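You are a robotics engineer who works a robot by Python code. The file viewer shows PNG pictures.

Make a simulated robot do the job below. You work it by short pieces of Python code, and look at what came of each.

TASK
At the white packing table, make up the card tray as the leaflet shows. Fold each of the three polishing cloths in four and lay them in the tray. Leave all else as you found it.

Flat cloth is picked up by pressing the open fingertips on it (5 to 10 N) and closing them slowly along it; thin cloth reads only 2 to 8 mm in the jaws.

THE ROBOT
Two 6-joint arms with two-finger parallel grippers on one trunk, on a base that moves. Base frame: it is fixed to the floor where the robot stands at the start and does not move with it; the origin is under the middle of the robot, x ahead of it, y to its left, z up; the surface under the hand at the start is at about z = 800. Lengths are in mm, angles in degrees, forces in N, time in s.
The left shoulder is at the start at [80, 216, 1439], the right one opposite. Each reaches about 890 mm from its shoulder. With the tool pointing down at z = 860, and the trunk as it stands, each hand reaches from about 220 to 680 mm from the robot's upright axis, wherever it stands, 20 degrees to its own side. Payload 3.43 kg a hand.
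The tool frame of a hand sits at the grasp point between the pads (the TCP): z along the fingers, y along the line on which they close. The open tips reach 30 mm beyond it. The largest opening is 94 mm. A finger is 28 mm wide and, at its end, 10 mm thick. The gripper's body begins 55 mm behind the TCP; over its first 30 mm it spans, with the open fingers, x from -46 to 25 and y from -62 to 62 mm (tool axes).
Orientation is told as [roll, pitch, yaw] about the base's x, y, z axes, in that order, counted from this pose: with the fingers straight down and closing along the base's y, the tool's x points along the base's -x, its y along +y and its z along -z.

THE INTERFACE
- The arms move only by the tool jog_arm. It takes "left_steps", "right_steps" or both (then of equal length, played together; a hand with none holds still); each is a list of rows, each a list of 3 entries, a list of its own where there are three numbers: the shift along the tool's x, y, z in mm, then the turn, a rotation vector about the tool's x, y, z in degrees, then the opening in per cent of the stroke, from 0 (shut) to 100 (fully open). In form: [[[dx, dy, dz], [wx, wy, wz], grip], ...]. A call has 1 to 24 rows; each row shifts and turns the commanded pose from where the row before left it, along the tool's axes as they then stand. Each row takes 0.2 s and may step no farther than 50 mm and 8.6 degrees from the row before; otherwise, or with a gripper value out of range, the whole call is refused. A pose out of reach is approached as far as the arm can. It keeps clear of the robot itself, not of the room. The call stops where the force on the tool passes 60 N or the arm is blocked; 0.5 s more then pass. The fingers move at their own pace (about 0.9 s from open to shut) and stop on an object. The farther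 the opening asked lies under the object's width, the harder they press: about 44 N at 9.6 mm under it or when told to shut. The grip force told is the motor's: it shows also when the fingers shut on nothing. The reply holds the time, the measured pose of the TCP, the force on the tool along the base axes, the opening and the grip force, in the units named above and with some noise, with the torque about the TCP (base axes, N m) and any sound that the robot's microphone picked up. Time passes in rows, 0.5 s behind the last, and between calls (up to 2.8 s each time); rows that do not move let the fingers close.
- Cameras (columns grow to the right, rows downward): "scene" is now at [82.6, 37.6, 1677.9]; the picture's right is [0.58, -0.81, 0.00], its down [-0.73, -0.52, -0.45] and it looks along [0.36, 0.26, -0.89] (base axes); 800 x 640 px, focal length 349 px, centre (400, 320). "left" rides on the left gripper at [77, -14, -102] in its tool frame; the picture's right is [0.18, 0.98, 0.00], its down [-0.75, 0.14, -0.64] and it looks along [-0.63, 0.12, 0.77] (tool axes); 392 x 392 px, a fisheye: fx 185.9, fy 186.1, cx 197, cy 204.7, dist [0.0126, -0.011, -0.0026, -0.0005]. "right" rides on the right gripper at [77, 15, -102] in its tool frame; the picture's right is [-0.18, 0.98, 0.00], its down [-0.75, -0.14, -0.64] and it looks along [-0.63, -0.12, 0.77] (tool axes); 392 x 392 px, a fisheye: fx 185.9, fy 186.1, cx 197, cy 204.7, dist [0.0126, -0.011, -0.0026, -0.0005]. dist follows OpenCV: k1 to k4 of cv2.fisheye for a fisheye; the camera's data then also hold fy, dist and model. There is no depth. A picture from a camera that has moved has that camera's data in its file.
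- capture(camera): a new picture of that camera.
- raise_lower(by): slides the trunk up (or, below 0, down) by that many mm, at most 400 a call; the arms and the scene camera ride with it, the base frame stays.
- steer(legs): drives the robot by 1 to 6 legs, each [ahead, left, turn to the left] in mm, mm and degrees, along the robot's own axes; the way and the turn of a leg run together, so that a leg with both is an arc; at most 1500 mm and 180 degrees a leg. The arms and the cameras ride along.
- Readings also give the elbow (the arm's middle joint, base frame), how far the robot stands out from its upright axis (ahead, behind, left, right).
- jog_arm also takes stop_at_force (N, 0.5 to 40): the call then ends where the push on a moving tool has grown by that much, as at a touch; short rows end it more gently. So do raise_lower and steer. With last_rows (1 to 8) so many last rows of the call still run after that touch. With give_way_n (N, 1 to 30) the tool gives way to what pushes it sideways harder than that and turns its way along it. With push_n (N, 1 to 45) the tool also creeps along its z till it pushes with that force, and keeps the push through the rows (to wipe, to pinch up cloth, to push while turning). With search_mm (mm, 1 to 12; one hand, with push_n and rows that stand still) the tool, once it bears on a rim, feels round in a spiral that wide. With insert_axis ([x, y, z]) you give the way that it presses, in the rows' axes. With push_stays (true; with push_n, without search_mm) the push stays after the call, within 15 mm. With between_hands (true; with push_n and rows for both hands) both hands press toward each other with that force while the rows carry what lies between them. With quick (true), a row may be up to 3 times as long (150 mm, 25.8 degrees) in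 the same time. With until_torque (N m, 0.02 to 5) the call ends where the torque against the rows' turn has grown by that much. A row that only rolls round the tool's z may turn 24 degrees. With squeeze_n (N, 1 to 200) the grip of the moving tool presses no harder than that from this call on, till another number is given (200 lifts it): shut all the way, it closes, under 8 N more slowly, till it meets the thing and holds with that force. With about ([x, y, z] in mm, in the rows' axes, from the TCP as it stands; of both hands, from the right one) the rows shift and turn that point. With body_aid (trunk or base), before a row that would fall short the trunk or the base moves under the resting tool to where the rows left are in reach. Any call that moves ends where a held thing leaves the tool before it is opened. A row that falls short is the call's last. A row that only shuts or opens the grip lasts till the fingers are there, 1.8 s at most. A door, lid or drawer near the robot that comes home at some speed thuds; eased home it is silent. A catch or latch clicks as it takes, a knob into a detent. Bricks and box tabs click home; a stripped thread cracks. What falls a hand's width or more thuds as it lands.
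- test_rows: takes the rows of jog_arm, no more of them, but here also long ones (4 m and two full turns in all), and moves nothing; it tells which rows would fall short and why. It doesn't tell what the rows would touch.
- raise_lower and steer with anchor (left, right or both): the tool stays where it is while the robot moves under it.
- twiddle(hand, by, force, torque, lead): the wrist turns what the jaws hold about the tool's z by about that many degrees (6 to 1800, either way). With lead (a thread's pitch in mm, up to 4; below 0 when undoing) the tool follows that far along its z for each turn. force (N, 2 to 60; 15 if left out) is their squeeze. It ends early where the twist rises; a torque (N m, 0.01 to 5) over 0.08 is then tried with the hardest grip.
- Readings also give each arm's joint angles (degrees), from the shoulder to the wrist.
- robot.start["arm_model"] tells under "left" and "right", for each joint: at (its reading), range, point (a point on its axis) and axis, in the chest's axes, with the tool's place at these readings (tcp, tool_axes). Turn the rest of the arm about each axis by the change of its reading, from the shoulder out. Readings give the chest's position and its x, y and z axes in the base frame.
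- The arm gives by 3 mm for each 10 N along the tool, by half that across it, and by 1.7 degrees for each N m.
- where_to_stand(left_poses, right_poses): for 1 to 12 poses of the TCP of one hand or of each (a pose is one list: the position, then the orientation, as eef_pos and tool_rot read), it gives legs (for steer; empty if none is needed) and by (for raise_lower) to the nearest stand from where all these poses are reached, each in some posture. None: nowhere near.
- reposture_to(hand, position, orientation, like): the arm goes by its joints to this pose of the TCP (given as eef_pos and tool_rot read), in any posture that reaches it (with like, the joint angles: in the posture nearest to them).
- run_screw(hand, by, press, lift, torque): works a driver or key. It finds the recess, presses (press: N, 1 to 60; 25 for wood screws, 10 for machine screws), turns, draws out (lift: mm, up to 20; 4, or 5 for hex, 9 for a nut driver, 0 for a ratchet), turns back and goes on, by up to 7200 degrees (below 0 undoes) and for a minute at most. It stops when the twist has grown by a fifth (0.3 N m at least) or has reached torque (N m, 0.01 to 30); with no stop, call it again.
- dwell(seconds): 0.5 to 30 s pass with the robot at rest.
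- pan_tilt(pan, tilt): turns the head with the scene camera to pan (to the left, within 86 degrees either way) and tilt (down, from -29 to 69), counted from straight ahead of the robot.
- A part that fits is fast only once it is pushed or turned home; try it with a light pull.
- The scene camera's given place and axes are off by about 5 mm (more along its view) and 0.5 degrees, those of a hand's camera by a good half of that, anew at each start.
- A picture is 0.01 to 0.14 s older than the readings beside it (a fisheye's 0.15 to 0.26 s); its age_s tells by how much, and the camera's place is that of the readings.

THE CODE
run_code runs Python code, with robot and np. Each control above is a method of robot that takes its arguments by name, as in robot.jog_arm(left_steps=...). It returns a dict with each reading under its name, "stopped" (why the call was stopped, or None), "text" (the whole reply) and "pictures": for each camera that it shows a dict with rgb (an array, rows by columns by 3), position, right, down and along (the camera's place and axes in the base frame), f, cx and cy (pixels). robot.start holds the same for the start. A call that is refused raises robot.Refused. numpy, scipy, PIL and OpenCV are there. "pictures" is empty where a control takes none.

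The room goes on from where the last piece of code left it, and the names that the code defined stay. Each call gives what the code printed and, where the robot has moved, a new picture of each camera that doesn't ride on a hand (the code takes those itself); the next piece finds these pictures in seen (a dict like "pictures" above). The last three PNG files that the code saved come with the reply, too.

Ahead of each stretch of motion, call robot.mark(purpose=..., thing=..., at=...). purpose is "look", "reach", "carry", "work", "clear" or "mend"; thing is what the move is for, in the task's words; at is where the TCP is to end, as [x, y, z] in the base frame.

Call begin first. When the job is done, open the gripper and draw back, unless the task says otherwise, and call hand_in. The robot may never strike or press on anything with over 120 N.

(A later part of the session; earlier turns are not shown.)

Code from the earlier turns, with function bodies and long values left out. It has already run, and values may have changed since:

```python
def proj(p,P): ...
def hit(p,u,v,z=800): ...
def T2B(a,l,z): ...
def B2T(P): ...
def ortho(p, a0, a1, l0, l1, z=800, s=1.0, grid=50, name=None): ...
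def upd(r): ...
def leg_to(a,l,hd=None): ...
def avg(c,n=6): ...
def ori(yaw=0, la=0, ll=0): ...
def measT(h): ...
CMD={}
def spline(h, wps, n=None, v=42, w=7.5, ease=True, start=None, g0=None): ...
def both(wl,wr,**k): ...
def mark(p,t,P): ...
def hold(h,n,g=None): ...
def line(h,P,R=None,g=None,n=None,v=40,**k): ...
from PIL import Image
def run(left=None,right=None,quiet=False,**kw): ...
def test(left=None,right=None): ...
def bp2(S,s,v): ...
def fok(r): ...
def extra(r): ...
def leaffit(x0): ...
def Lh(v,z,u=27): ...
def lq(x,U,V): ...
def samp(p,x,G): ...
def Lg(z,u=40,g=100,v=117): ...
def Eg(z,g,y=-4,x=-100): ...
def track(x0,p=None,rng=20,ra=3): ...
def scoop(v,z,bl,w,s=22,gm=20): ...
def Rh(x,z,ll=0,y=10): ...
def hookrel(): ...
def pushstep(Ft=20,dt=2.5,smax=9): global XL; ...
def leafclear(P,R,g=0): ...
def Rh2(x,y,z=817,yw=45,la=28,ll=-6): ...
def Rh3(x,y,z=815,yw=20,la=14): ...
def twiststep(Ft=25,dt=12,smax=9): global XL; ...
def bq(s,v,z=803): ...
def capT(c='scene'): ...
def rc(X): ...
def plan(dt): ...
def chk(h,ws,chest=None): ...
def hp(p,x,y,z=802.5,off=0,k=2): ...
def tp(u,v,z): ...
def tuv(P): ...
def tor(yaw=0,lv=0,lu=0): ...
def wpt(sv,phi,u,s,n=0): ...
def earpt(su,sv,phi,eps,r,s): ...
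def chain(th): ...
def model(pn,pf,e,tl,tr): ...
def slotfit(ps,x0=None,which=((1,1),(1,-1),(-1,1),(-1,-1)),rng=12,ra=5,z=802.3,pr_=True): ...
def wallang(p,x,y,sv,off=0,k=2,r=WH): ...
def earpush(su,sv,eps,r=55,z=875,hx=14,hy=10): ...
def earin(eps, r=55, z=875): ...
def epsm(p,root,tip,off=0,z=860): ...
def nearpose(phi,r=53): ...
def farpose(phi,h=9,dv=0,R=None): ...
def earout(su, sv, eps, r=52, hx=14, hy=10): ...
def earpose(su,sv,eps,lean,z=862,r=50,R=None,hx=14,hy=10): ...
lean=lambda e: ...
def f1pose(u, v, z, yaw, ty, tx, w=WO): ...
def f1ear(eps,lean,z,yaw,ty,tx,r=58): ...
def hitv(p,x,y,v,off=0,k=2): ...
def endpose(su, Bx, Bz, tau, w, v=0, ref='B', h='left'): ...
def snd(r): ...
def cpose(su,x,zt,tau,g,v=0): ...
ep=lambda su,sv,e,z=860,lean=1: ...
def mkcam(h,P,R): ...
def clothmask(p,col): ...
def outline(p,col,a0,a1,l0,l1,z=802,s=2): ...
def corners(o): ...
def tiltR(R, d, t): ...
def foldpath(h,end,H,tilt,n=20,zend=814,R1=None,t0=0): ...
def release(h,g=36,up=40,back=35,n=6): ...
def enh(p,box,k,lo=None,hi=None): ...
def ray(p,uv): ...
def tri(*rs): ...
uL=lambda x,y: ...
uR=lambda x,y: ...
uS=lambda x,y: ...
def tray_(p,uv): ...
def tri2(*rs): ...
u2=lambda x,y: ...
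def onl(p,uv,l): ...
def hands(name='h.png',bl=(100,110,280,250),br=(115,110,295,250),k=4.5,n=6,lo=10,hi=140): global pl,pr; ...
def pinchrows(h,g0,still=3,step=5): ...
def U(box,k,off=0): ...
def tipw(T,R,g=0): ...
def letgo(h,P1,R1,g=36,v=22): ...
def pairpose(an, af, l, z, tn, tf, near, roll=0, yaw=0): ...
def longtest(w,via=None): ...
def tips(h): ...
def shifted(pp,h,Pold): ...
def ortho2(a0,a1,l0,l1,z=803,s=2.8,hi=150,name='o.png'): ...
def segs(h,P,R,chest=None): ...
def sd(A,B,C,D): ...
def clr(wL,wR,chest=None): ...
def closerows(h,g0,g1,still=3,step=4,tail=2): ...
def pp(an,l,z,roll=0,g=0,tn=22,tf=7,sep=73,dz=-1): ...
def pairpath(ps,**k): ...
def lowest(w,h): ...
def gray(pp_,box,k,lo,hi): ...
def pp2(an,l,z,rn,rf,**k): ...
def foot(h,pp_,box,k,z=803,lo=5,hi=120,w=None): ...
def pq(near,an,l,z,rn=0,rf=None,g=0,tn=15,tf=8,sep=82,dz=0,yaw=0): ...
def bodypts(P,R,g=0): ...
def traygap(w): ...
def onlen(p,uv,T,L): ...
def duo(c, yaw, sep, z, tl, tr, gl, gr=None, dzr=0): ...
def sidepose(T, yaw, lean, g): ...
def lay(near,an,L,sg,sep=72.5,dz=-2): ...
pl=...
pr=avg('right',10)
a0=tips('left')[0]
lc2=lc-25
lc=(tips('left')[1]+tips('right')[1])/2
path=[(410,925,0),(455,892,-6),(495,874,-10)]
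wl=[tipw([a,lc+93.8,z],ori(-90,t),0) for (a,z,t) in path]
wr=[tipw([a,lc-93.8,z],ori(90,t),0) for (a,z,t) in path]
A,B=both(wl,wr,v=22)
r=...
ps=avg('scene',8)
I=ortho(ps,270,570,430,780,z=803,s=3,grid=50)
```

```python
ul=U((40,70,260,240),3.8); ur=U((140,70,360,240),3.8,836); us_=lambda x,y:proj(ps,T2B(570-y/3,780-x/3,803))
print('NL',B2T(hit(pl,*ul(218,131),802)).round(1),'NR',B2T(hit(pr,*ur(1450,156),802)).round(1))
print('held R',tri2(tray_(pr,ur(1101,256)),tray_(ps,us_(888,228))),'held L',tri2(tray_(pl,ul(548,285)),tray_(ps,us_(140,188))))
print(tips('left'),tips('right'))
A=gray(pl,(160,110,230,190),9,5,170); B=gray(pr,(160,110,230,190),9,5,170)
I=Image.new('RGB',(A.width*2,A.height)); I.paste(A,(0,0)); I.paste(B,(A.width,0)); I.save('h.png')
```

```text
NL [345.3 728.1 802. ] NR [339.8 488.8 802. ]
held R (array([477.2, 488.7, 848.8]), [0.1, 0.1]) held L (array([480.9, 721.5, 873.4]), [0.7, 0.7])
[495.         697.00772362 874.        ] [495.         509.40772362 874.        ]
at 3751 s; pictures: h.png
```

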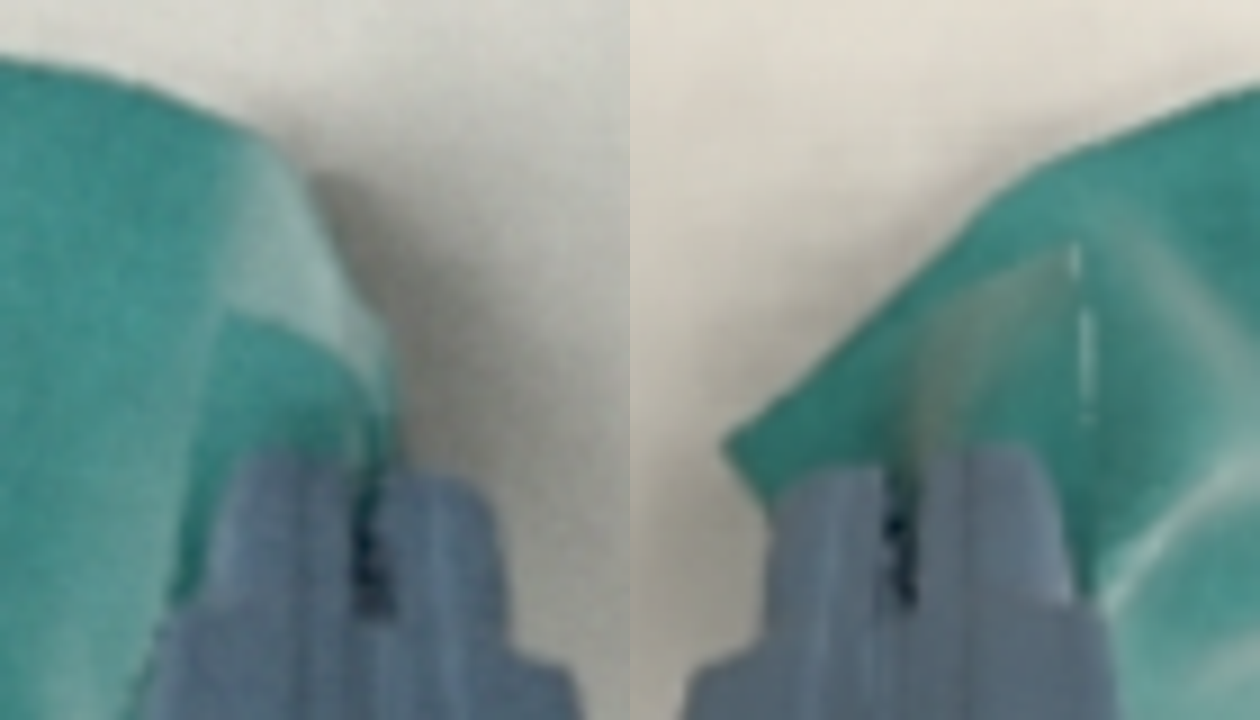

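```python
path=[(452,886,-10,604.5),(407,879,-14,606.5),(370,864,-18,608),(356,848,-20,608.5),(361,828,-18,608.5),(374,811,-12,608.5)]
dl=[0,1,2,3,3,3.5]
wl=[tipw([a+d,l+93.3,z],ori(-90-d*.6,t),0) for (a,z,t,l),d in zip(path,dl)]
wr=[tipw([a-d,l-93.3,z],ori(90-d*.6,t),0) for (a,z,t,l),d in zip(path,dl)]
A,B=both(wl,wr,v=17); print(len(A))
if test(A,B):
    mark('work','teal polishing cloth',wl[-1][0]); r=run(A,B)
ps=avg('scene',8); I=ortho(ps,290,520,450,760,z=803,s=3.2,grid=50); Image.fromarray((np.clip(np.array(I)/180,0,1)*255).astype(np.uint8)).save('s.png')
hands('h.png',bl=(120,100,300,220),br=(100,100,280,220),k=4.7,lo=5,hi=160)
```

```text
13
left P [385.1 702.1 839.5] cmd-meas [-1.3 -0.3  0.8] z [-0.21 -0.   -0.98] F [ 1.1 -0.  -0.2] w 2.1 gf 16.0 J [-17.0, -3.2, 0.0, 81.3, 3.6, -89.8, -75.6]
right P [378.3 515.6 839.8] cmd-meas [-1.5 -0.4  0.5] z [-0.21  0.   -0.98] F [ 1.  -1.   0.2] w 1.8 gf 43.7 J [-26.7, -0.8, 0.0, 78.9, 5.6, -88.8, -61.7]
at 3754 s; pictures: scene, s.png, h.png
```

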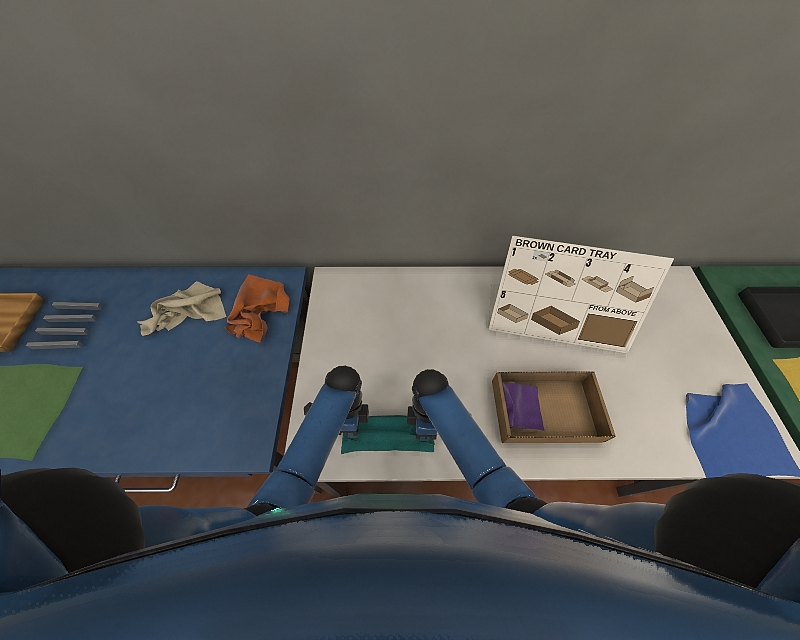

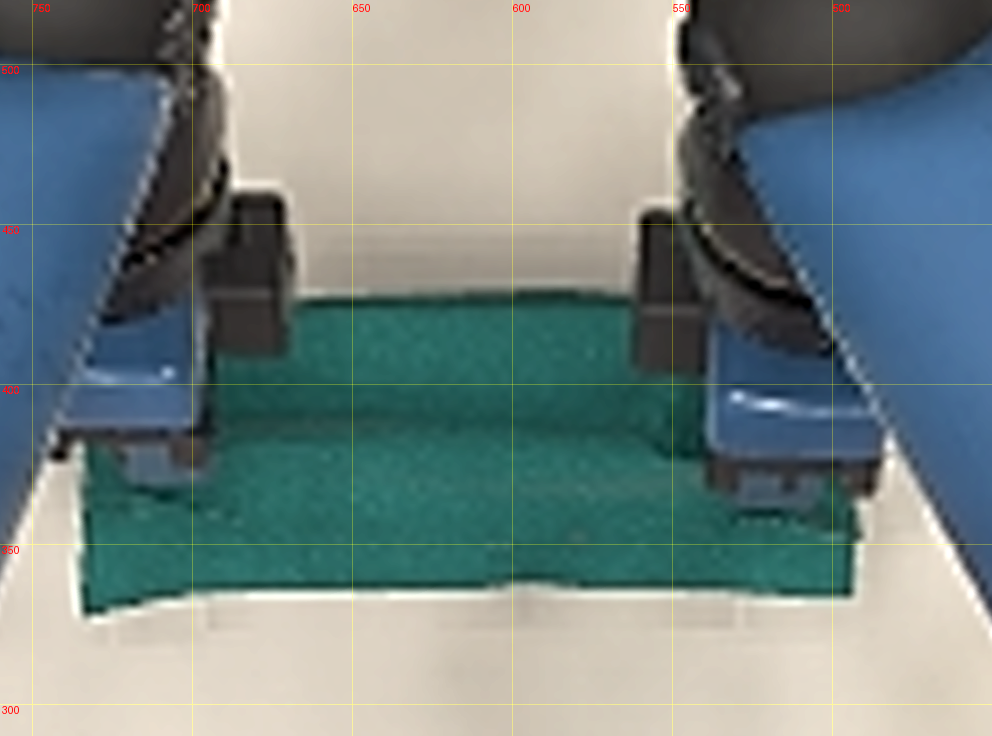

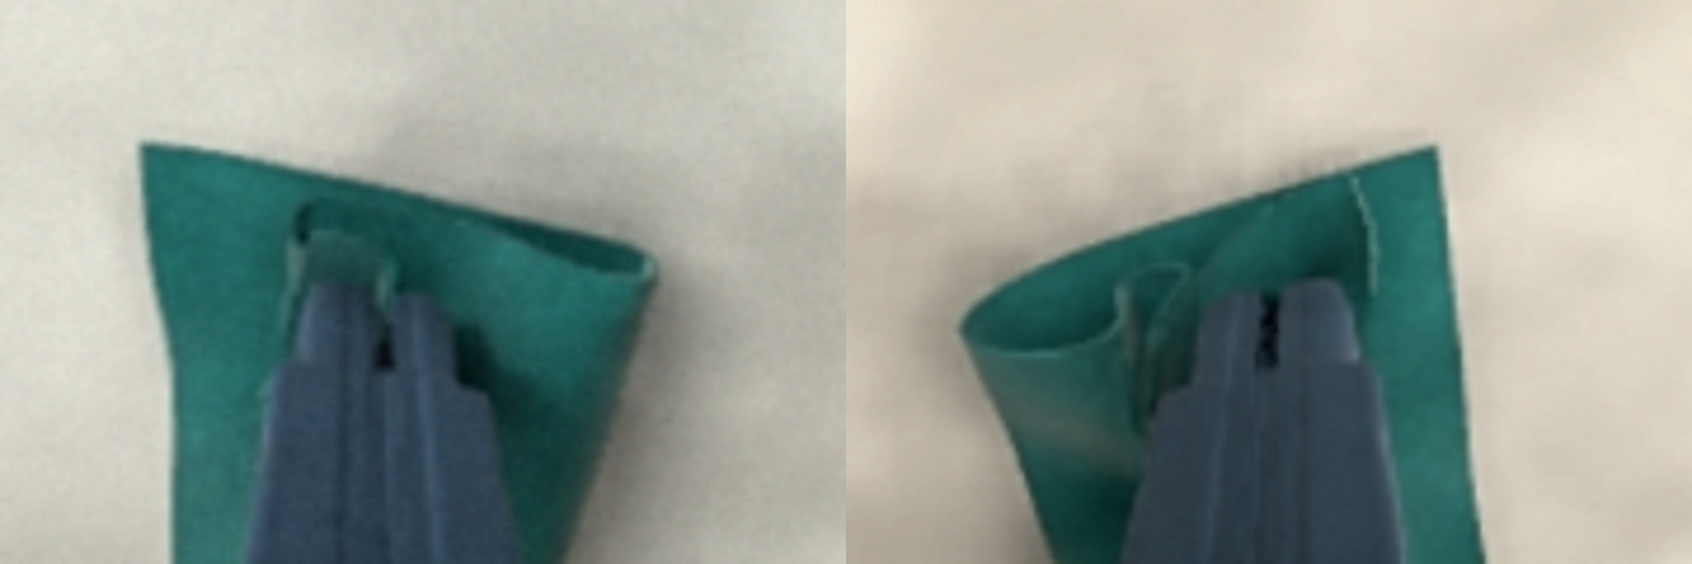

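```python
path=[(385,835,-6),(430,866,0),(478,872,6),(486,862,14),(462,852,24),(428,840,24),(402,831,14),(387,826,2)]
dl=[3,2,1,1,2,3,4,4.5]
wl=[tipw([a+d,608.5+93.3,z],ori(-90-d*.6,t),0) for (a,z,t),d in zip(path,dl)]
wr=[tipw([a-d,608.5-93.3,z],ori(90-d*.6,t),0) for (a,z,t),d in zip(path,dl)]
A,B=both(wl,wr,v=18,w=6); print(len(A))
if test(A,B):
    mark('mend','teal polishing cloth',wl[-1][0]); r=run(A,B)
ps=avg('scene',8); I=ortho(ps,290,520,450,760,z=803,s=3.2,grid=50); Image.fromarray((np.clip(np.array(I)/180,0,1)*255).astype(np.uint8)).save('s.png')
hands('h.png',bl=(120,100,300,220),br=(100,100,280,220),k=4.7,lo=5,hi=160)
ortho2(310,490,460,760,z=803,hi=170)
```

```text
17
left P [392.7 702.1 855.5] cmd-meas [-2.2 -0.3  0.5] z [ 0.03 -0.   -1.  ] F [0.5 0.1 0.3] w 2.1 gf 16.2 J [-19.4, -10.6, 0.0, 92.4, -0.3, -79.9, -73.2]
right P [383.2 515.5 856.1] cmd-meas [-1.8 -0.3 -0.1] z [ 0.03  0.   -1.  ] F [1.3 0.3 0.4] w 1.8 gf 44.2 J [-30.6, -8.1, 0.0, 90.3, -0.8, -80.4, -56.6]
at 3758 s; pictures: scene, s.png, h.png, o.png
```

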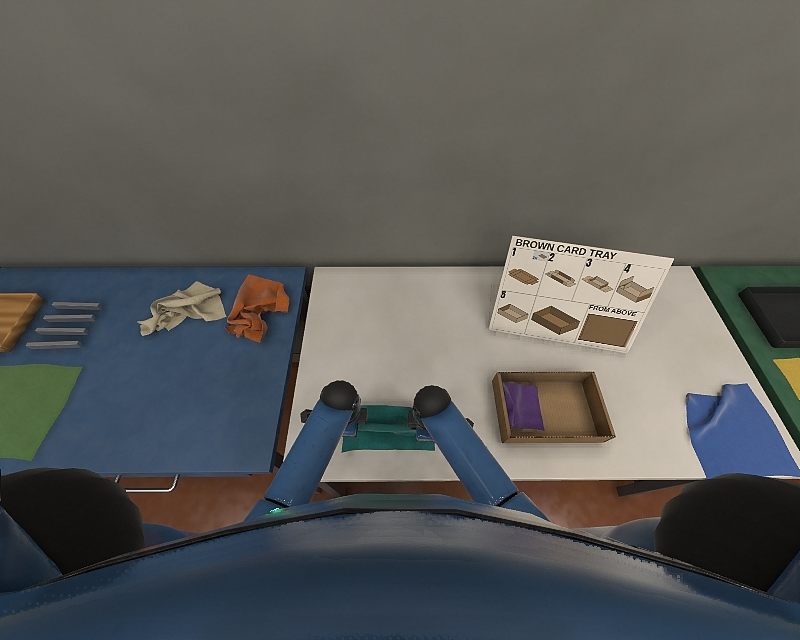

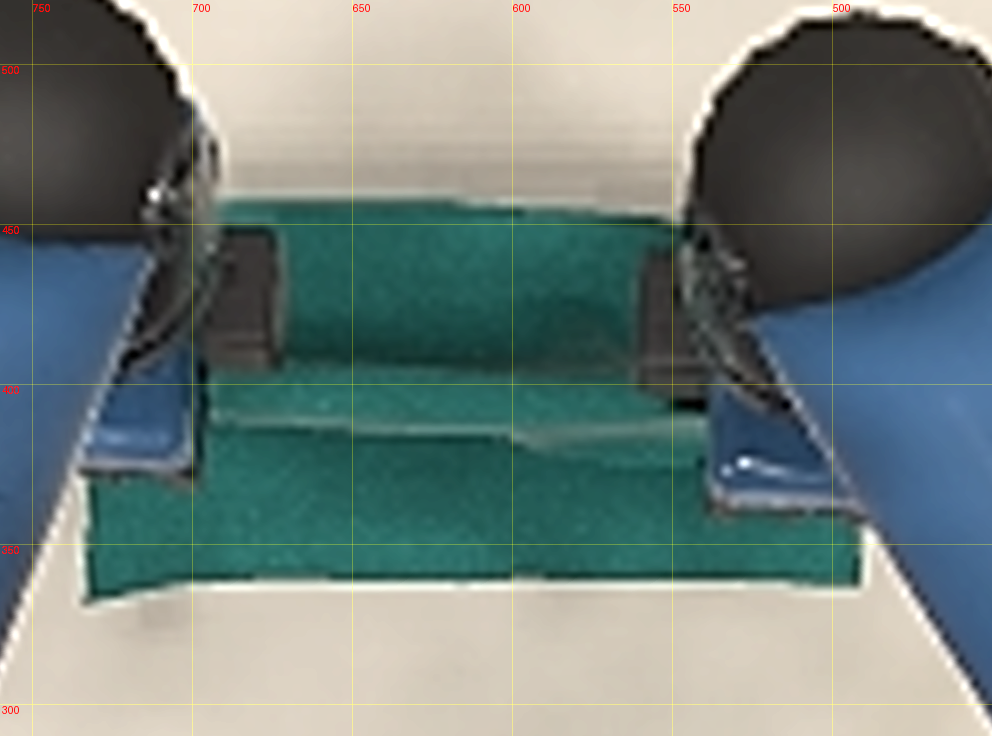

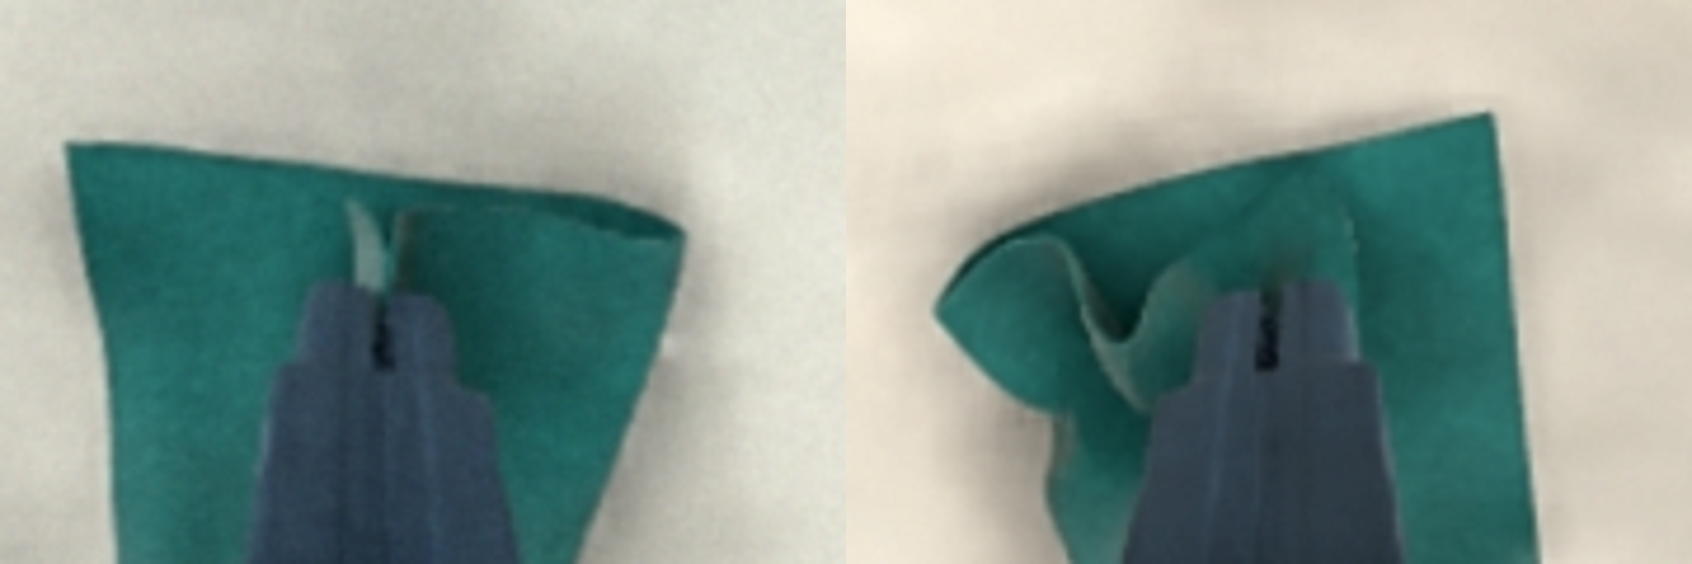

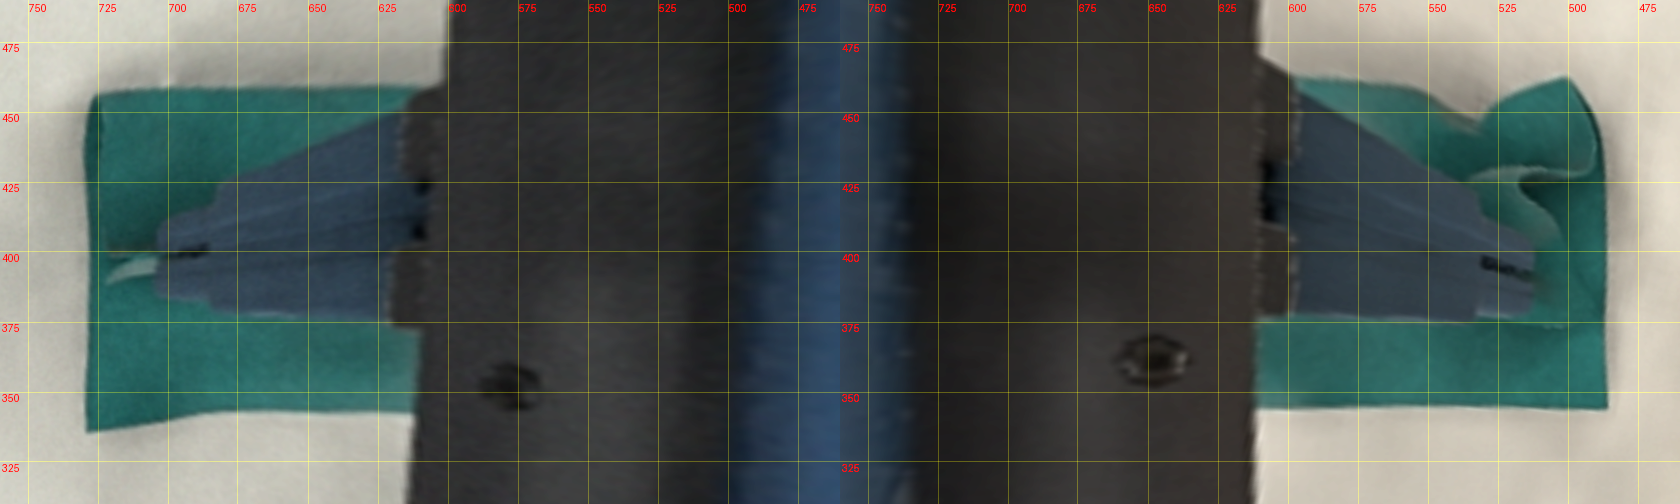

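```python
ws={}
F=pq('right',368,608.5,850,g=72,tn=17,tf=5,sep=77)
WP=[duo((400,608),-112,170,864,3,3,50),duo((404,608),-148,122,860,4,12,68)]
for i,h in enumerate(('left','right')):
    P,R=CMD[h]; d=np.array([-6,0,0.])
    w=[(P+d*.5+[0,0,-2],R,0),(P+d+[0,0,-4],R,0),(P+d+[0,0,-4],R,14),(P+d+[0,0,-4],R,24),(P+d+[0,0,-2],R,32),(P+d+[0,0,4],R,38),(P+d+[0,0,14],R,40),(P+d+[0,0,26],R,40)]
    ws[h]=(w,[WP[0][i],WP[1][i],F[i]])
n=max(len(spline(h,ws[h][1],start=ws[h][0][-1][:2],g0=40,v=32,w=8)) for h in ws)
W=[ws[h][0]+spline(h,ws[h][1],n=n,start=ws[h][0][-1][:2],g0=40,v=32,w=8) for h in('left','right')]
print(n,len(W[0]),clr(*F))
if test(*W):
    mark('reach','teal polishing cloth',F[1][0]); r=run(*W)
    pl=avg('left',8); pr=avg('right',8)
    A=foot('left',pl,(60,60,330,260),3,hi=170); B=foot('right',pr,(70,60,340,260),3,hi=170)
    I=Image.new('RGB',(A.width*2,A.height)); I.paste(A,(0,0)); I.paste(B,(A.width,0)); I.save('h.png')
    ortho2(310,490,460,760,hi=170)
```

```text
13 21 [  89.  165.   89.  -89.  -75. -152.   57.   92.    0.]
left P [449.4 609.2 878.8] cmd-meas [-1.7 -0.7  1.1] z [-0.09  0.   -1.  ] F [1.9 2.9 1.2] w 67.9 gf 0.0 J [-28.4, 6.8, 0.0, 77.8, 2.4, -89.2, -151.6]
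right P [360.9 608.3 878.6] cmd-meas [-1.7  0.2  0.1] z [ 0.29  0.   -0.96] F [-0.5 -1.1 -2.3] w 67.9 gf 0.1 J [-53.8, -7.5, 0.0, 92.2, -14.1, -74.8, 56.3]
at 3763 s; pictures: scene, h.png, o.png
```

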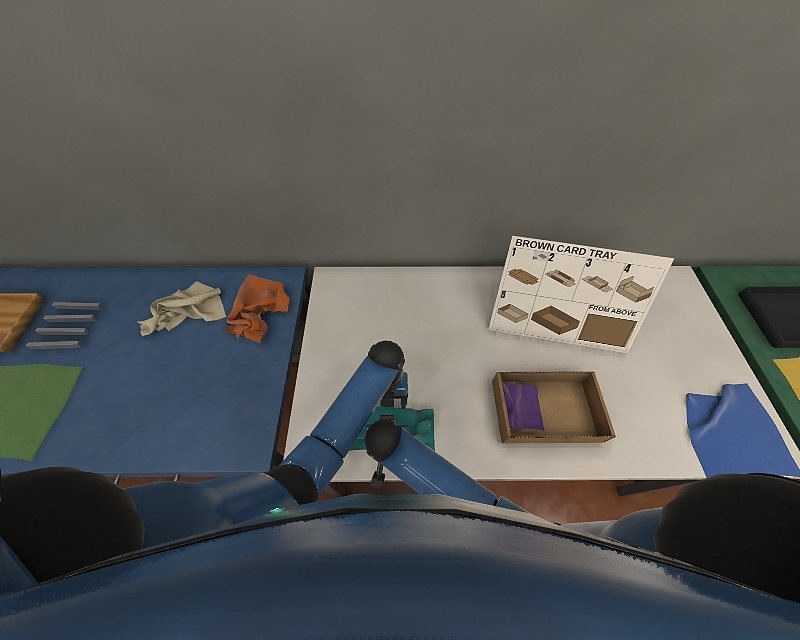

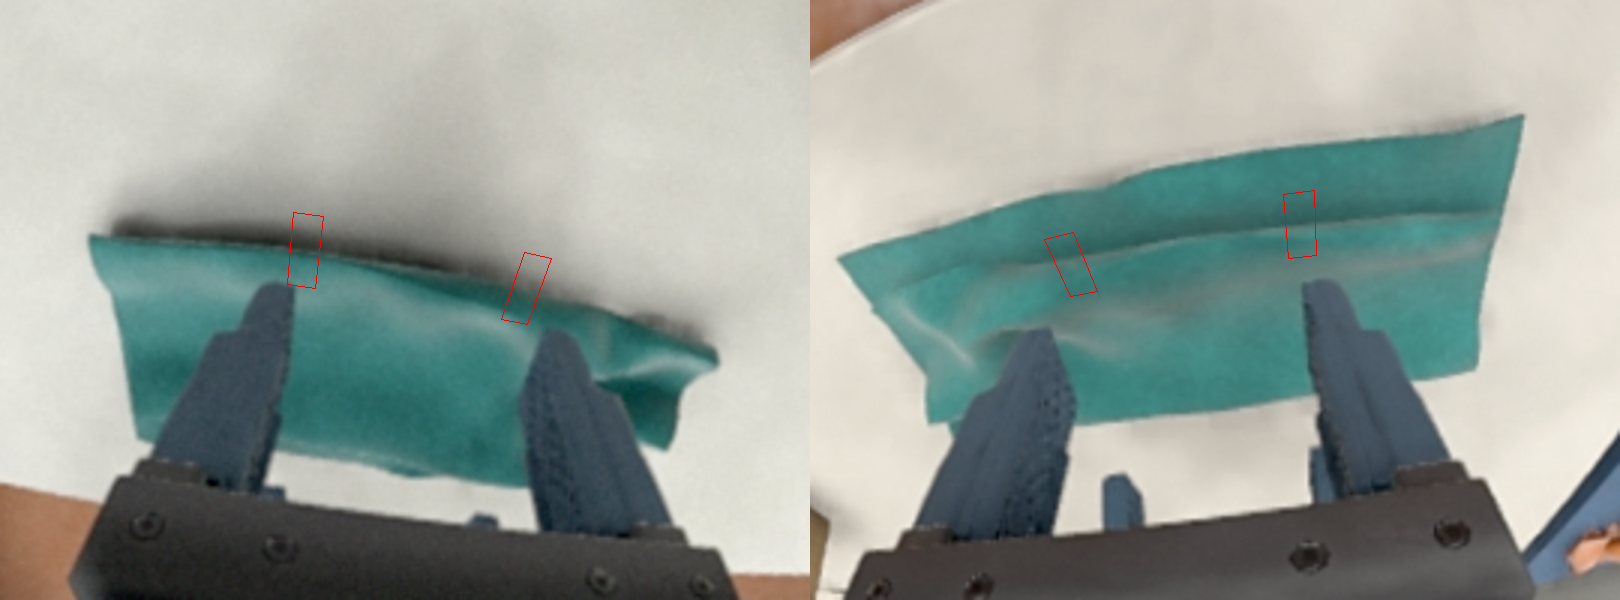

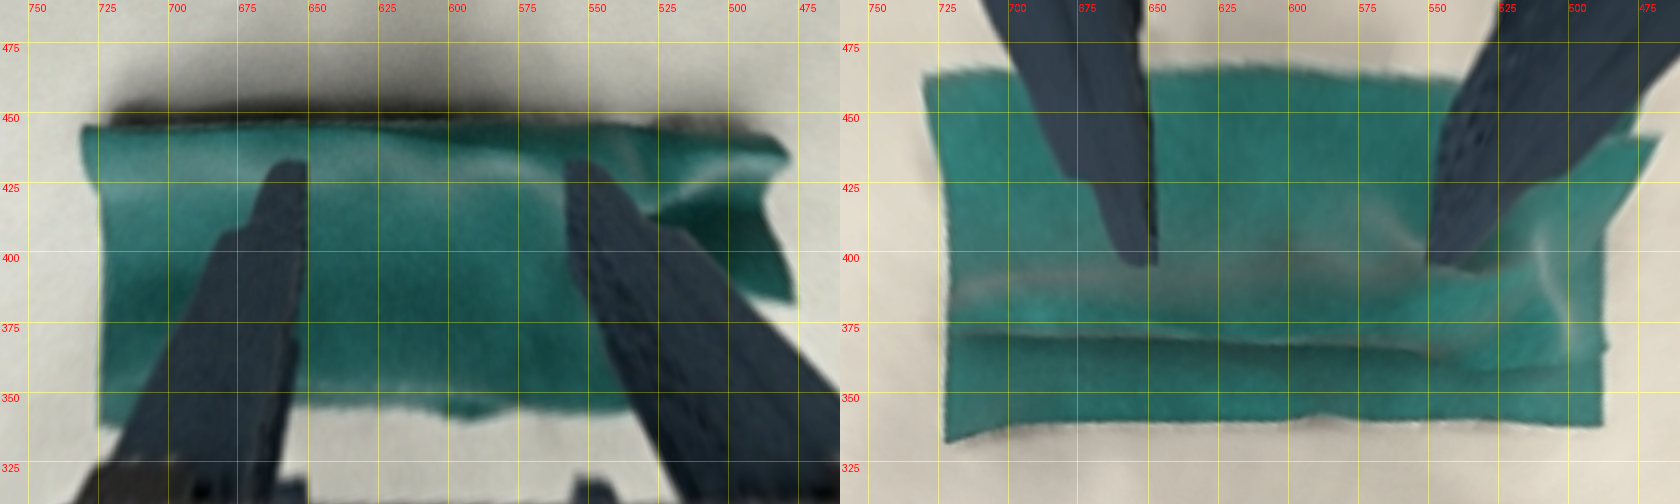

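```python
WP=[duo((392,612),-32,120,860,12,4,55)[::-1]]
wl=[tipw([415,655,860],ori(-148,0),55),tipw([378,695,858],ori(-108,0),40),tipw([366,704,852],ori(-90,0),36)]
wr=[tipw([358,565,860],ori(32,9),55),tipw([364,528,858],ori(72,2),40),tipw([370,518,852],ori(90,0),36)]
A,B=both(wl,wr,v=30,w=8); print(len(A),[clr(x,y)[[0,1,2,8]] for x,y in list(zip(A,B))[::3]])
if test(A,B):
    mark('mend','teal polishing cloth',wl[-1][0]); r=run(A,B)
    pl0,pr0=pl,pr
    pl=avg('left',10); pr=avg('right',10)
    A=gray(pl,(130,90,290,220),5.3,5,150); B=gray(pr,(115,90,275,220),5.3,5,150)
    I=Image.new('RGB',(A.width*2,A.height)); I.paste(A,(0,0)); I.paste(B,(A.width,0)); I.save('h.png')
    ps=avg('scene',8); I=ortho(ps,290,520,450,760,z=803,s=3.2,grid=50); Image.fromarray((np.clip(np.array(I)/150,0,1)*255).astype(np.uint8)).save('s.png')
    ortho2(310,490,460,760,hi=170)
```

```text
13 [array([ 92., 158.,  92.,   0.]), array([117., 133., 117.,   0.]), array([144., 144., 144.,   0.]), array([168., 168., 168.,   0.]), array([186., 186., 186.,   0.])]
left P [367.6 704.7 881.1] cmd-meas [-1.6 -0.7  0.9] z [-0. -0. -1.] F [2.  1.7 0.7] w 33.9 gf 0.0 J [-20.2, -14.1, 0.0, 100.2, 0.2, -86.2, -69.8]
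right P [371.8 518.4 881.4] cmd-meas [-1.8 -0.4  0.6] z [-0.01  0.01 -1.  ] F [-0.2 -0.8 -0.1] w 33.9 gf 0.0 J [-31.4, -9.2, 0.0, 95.9, 0.5, -86.9, -58.7]
at 3766 s; pictures: scene, h.png, s.png, o.png
```

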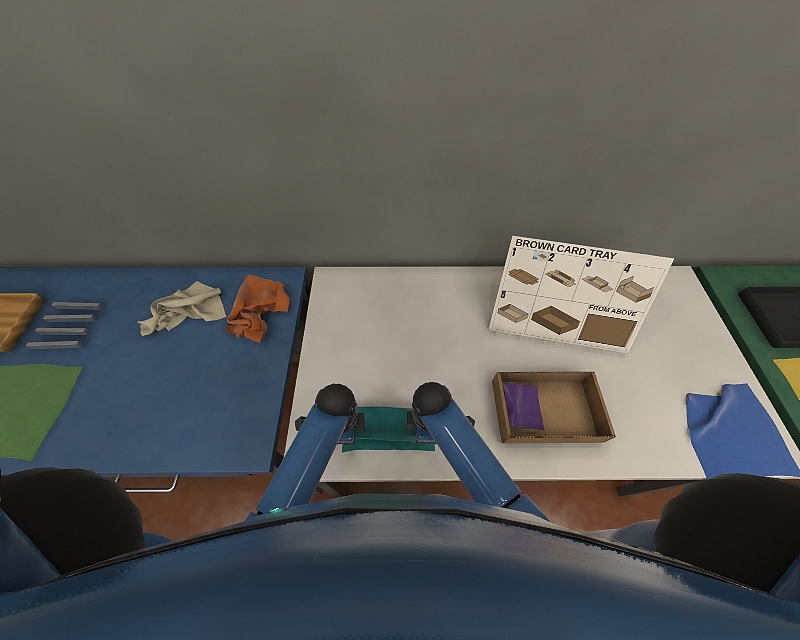

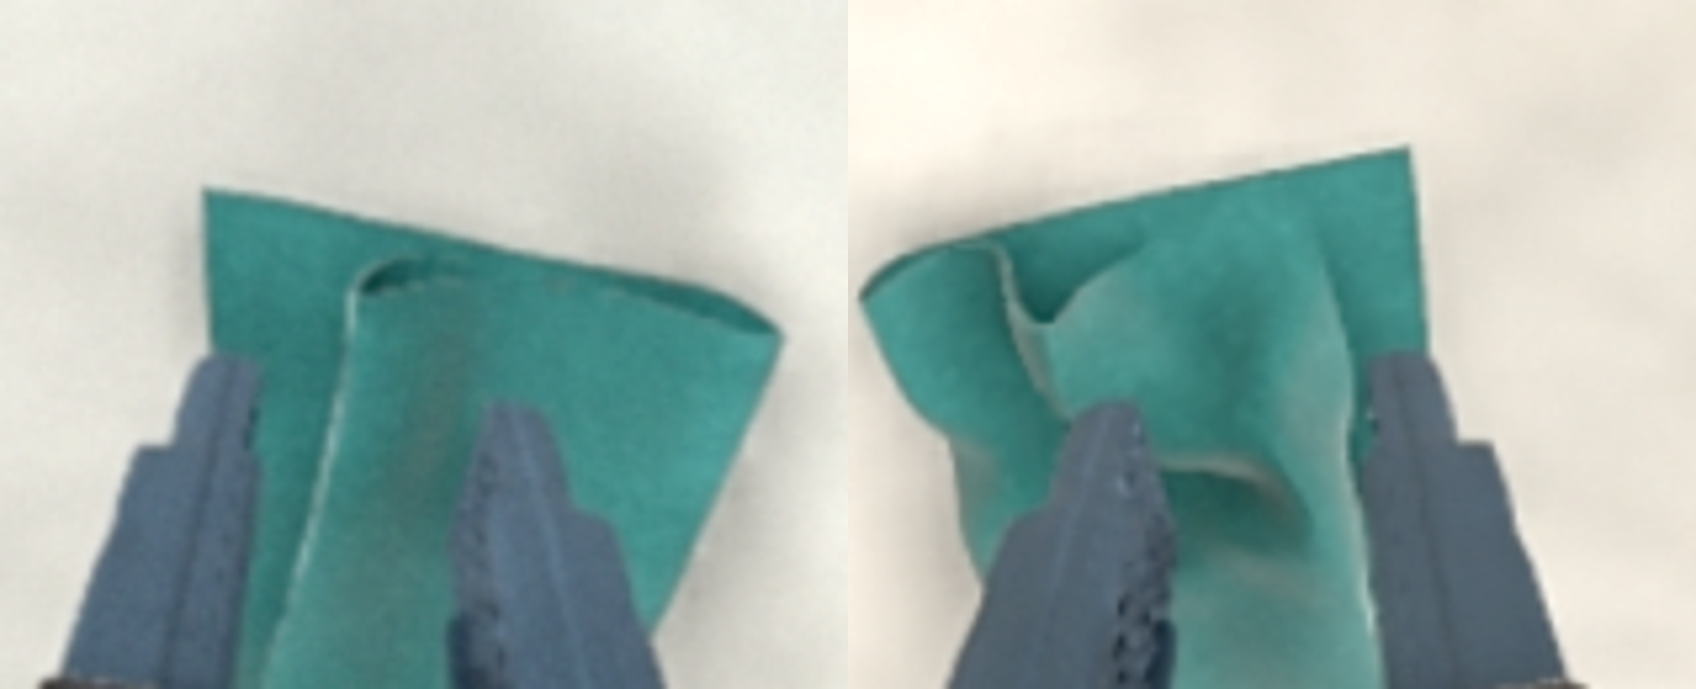

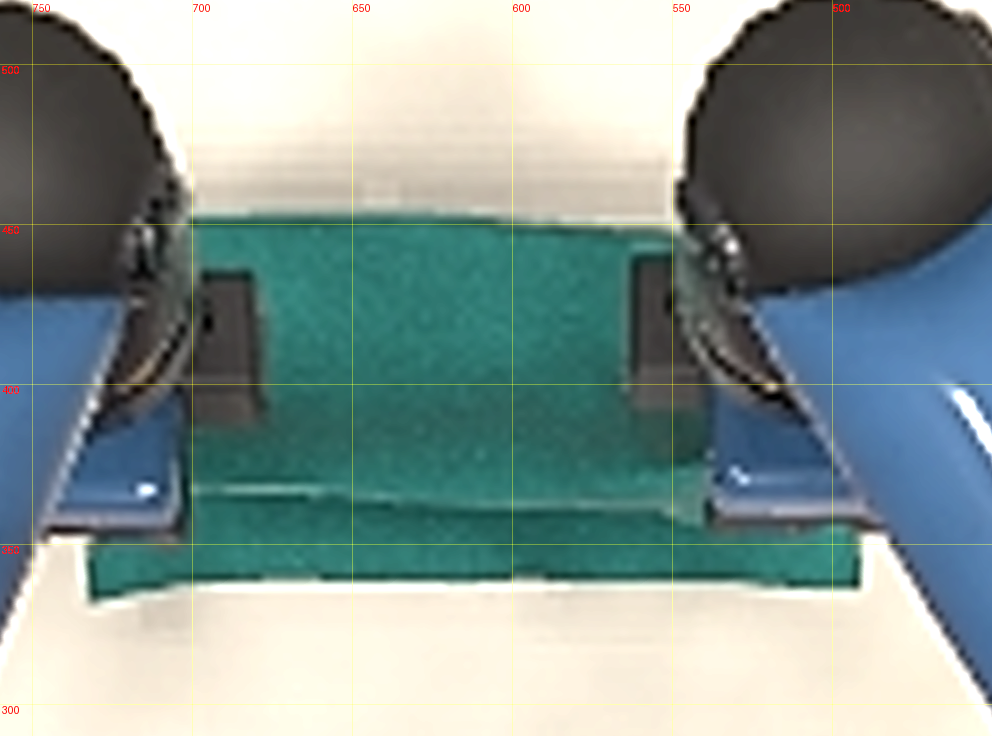

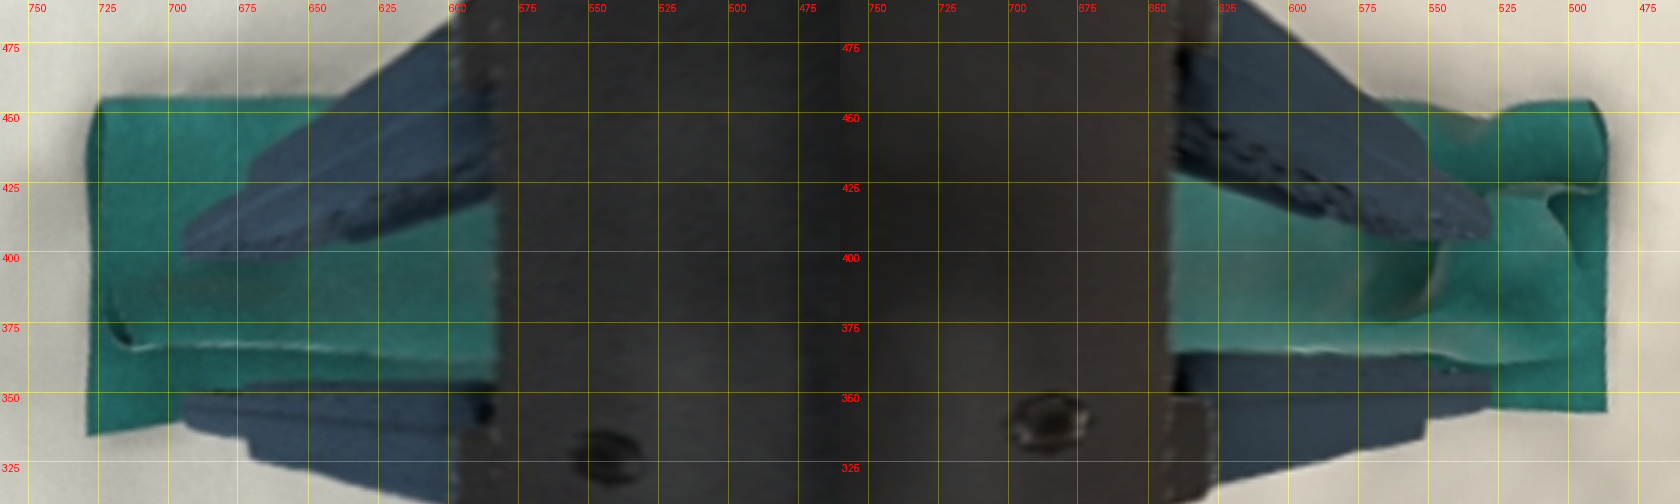

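```python
ws={}
for h,y,l,a0 in(('left',-90,700,375),('right',90,556,372)):
    R=ori(y)
    ws[h]=[tipw([a0-2,l,828],R,0),tipw([a0,l,809],R,0),tipw([a0+12,l,806],R,0),tipw([a0+26,l,804],R,0),tipw([a0+33,l,803],R,0)]
A,B=both(ws['left'],ws['right'],v=8); print(len(A))
A=hold('left',2,0)+A; B=hold('right',2,0)+B
for W,h in((A,'left'),(B,'right')):
    P,R,_=W[-1]; W+=[(P,R,0),(P+[0,0,6],R,0),(P+[-3,0,20],R,0),(P+[-6,0,36],R,22)]
if test(A,B):
    mark('mend','teal polishing cloth',ws['left'][-1][0]); r=run(A,B)
    pl=avg('left',10); pr=avg('right',10)
    A=gray(pl,(110,90,270,220),5.3,5,150); B=gray(pr,(135,70,295,200),5.3,5,150)
    I=Image.new('RGB',(A.width*2,A.height)); I.paste(A,(0,0)); I.paste(B,(A.width,0)); I.save('h.png')
    ps=avg('scene',8); I=ortho(ps,290,520,450,760,z=803,s=3.2,grid=50); Image.fromarray((np.clip(np.array(I)/150,0,1)*255).astype(np.uint8)).save('s.png')
    ortho2(310,490,460,760,hi=170)
```

```text
14
left P [403.6 700.6 867.8] cmd-meas [-1.6 -0.6  1.2] z [-0. -0. -1.] F [0.9 2.9 0.2] w 21.0 gf 0.1 J [-18.6, -8.2, 0.0, 92.5, 0.1, -84.5, -71.4]
right P [400.6 556.5 868.6] cmd-meas [-1.6 -0.5  0.4] z [ 0. -0. -1.] F [ 0.  -0.8 -1.9] w 21.0 gf 0.0 J [-34.8, -1.8, 0.0, 86.2, -0.2, -84.4, -55.2]
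at 3772 s; pictures: scene, h.png, s.png, o.png
```

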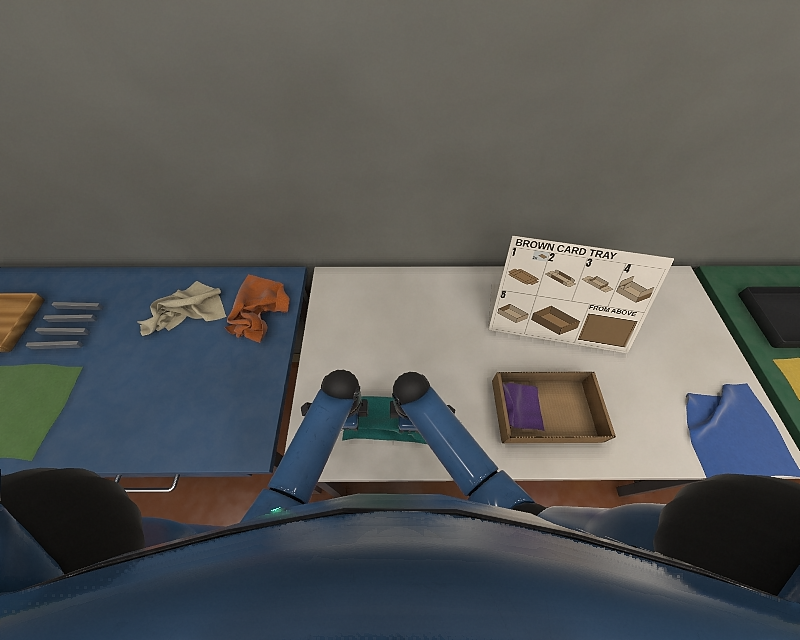

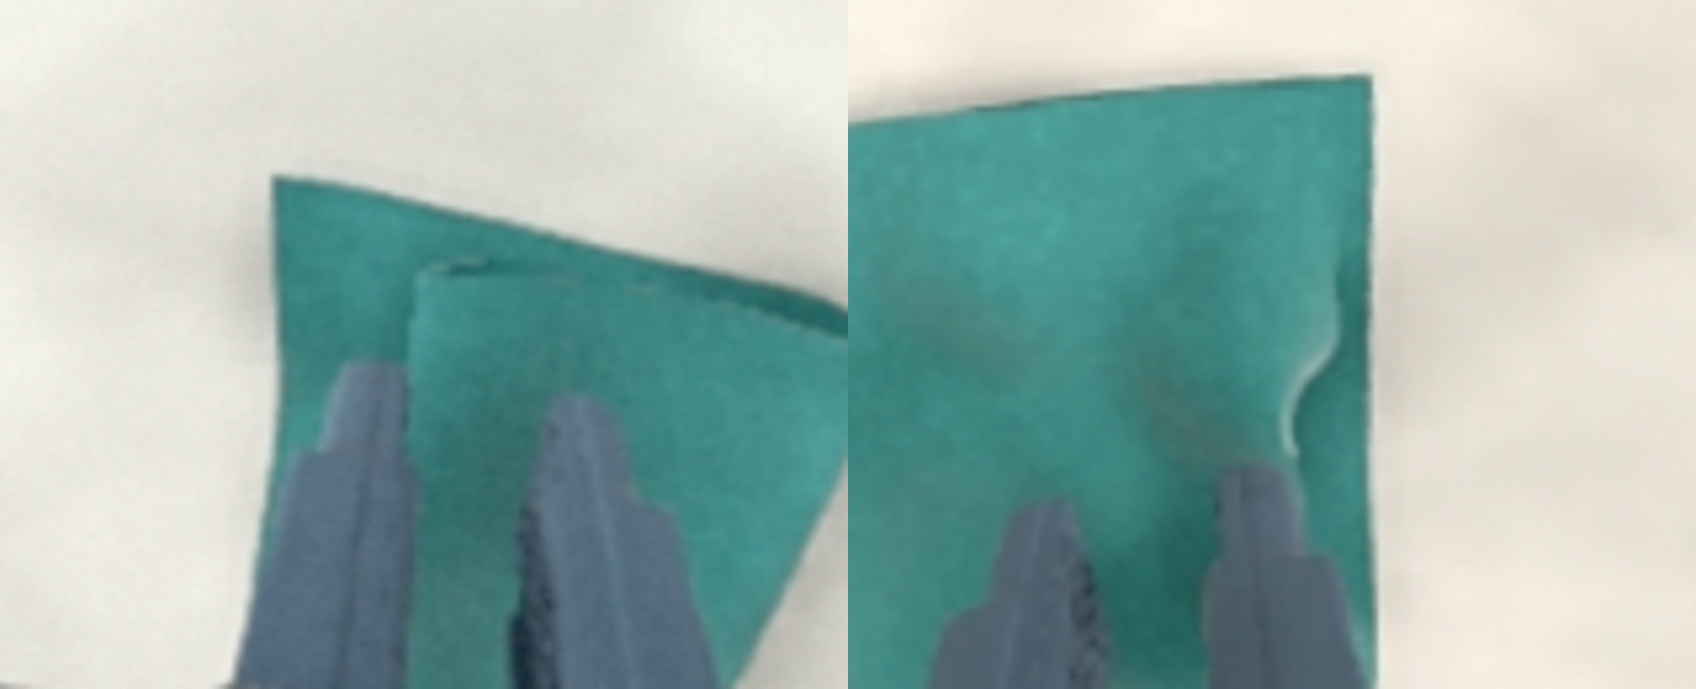

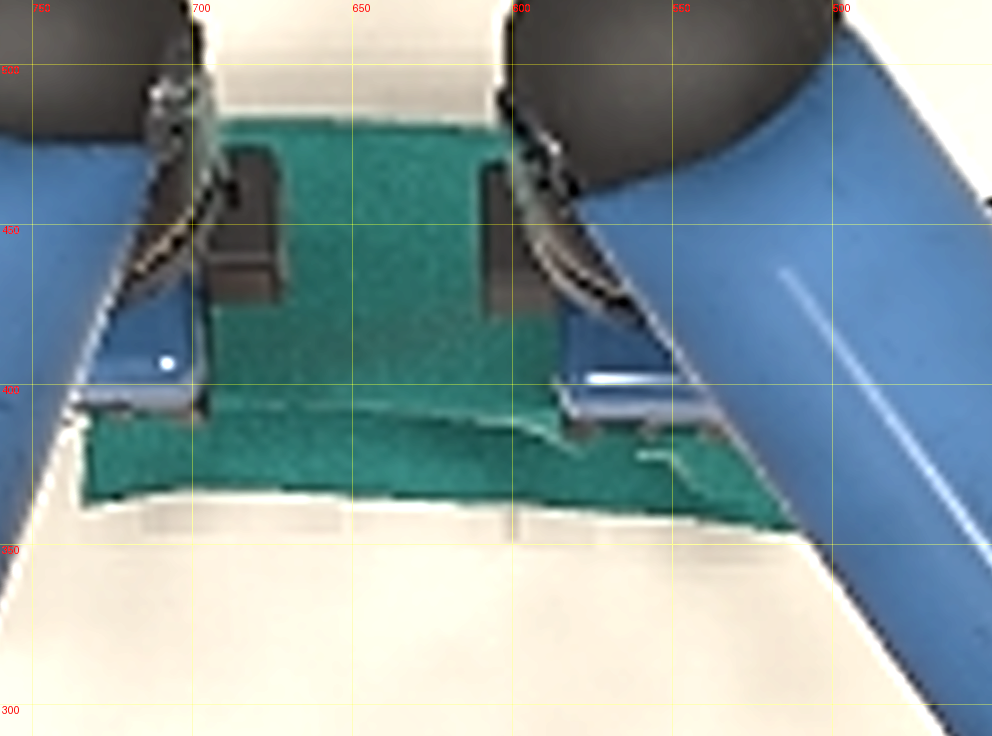

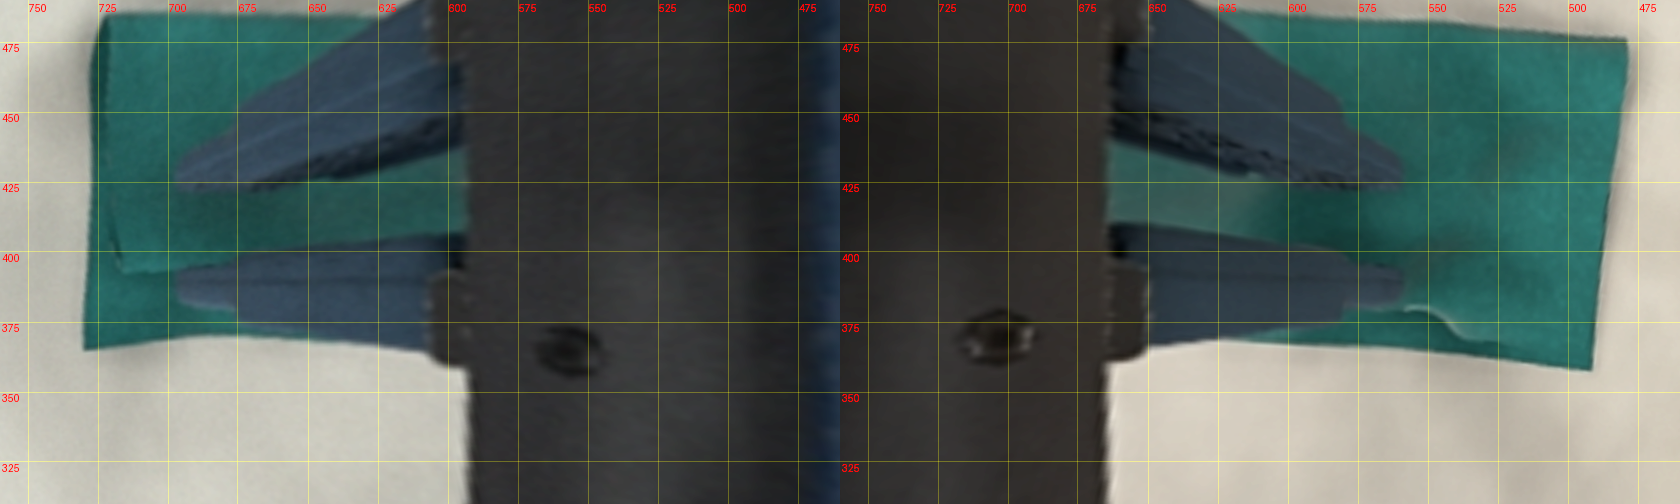

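```python
def shearpose(a,l,g,D,z0=800.4,yaw=-90):
    w=g*0.94; t=np.degrees(np.arcsin(D/(w+8))); return tipw([a,l,z0+D/2],ori(yaw,t),float(g))
S0=shearpose(388,706,13,3.4)
A=spline('left',[(S0[0]+[0,0,16],S0[1],13),S0],v=9)+[S0]*2
for g,D in zip(np.linspace(17,52,9),np.linspace(3.3,2.0,9)): A+=[shearpose(388,706,g,D)]*1
E=A[-1]; A+=[E]*3
B=line('right',CMD['right'][0]+[-20,-50,15],None,30,n=len(A))
print(len(A))
if test(A,B):
    mark('mend','teal polishing cloth',E[0]); r=run(A,B)
    pl=avg('left',10); gray(pl,(110,100,290,220),7,5,150).save('h.png')
    ps=avg('scene',8); I=ortho(ps,310,520,450,760,z=803,s=3.2,grid=50); Image.fromarray((np.clip(np.array(I)/150,0,1)*255).astype(np.uint8)).save('s.png')
```

```text
21
left P [389.3 705.8 832.9] cmd-meas [-2.4  0.2 -1.5] z [ 0.04 -0.   -1.  ] F [2.6 2.7 9.1] w 48.6 gf 0.1 J [-19.0, -10.3, 0.0, 87.9, -0.6, -75.4, -71.0]
right P [380.6 505.5 884.7] cmd-meas [-1.6  0.5 -0.7] z [ 0. -0. -1.] F [ 0.5 -1.4 -1.6] w 28.0 gf 0.1 J [-28.8, -9.2, 0.0, 96.5, -0.2, -87.3, -61.2]
at 3776 s; pictures: scene, h.png, s.png
```

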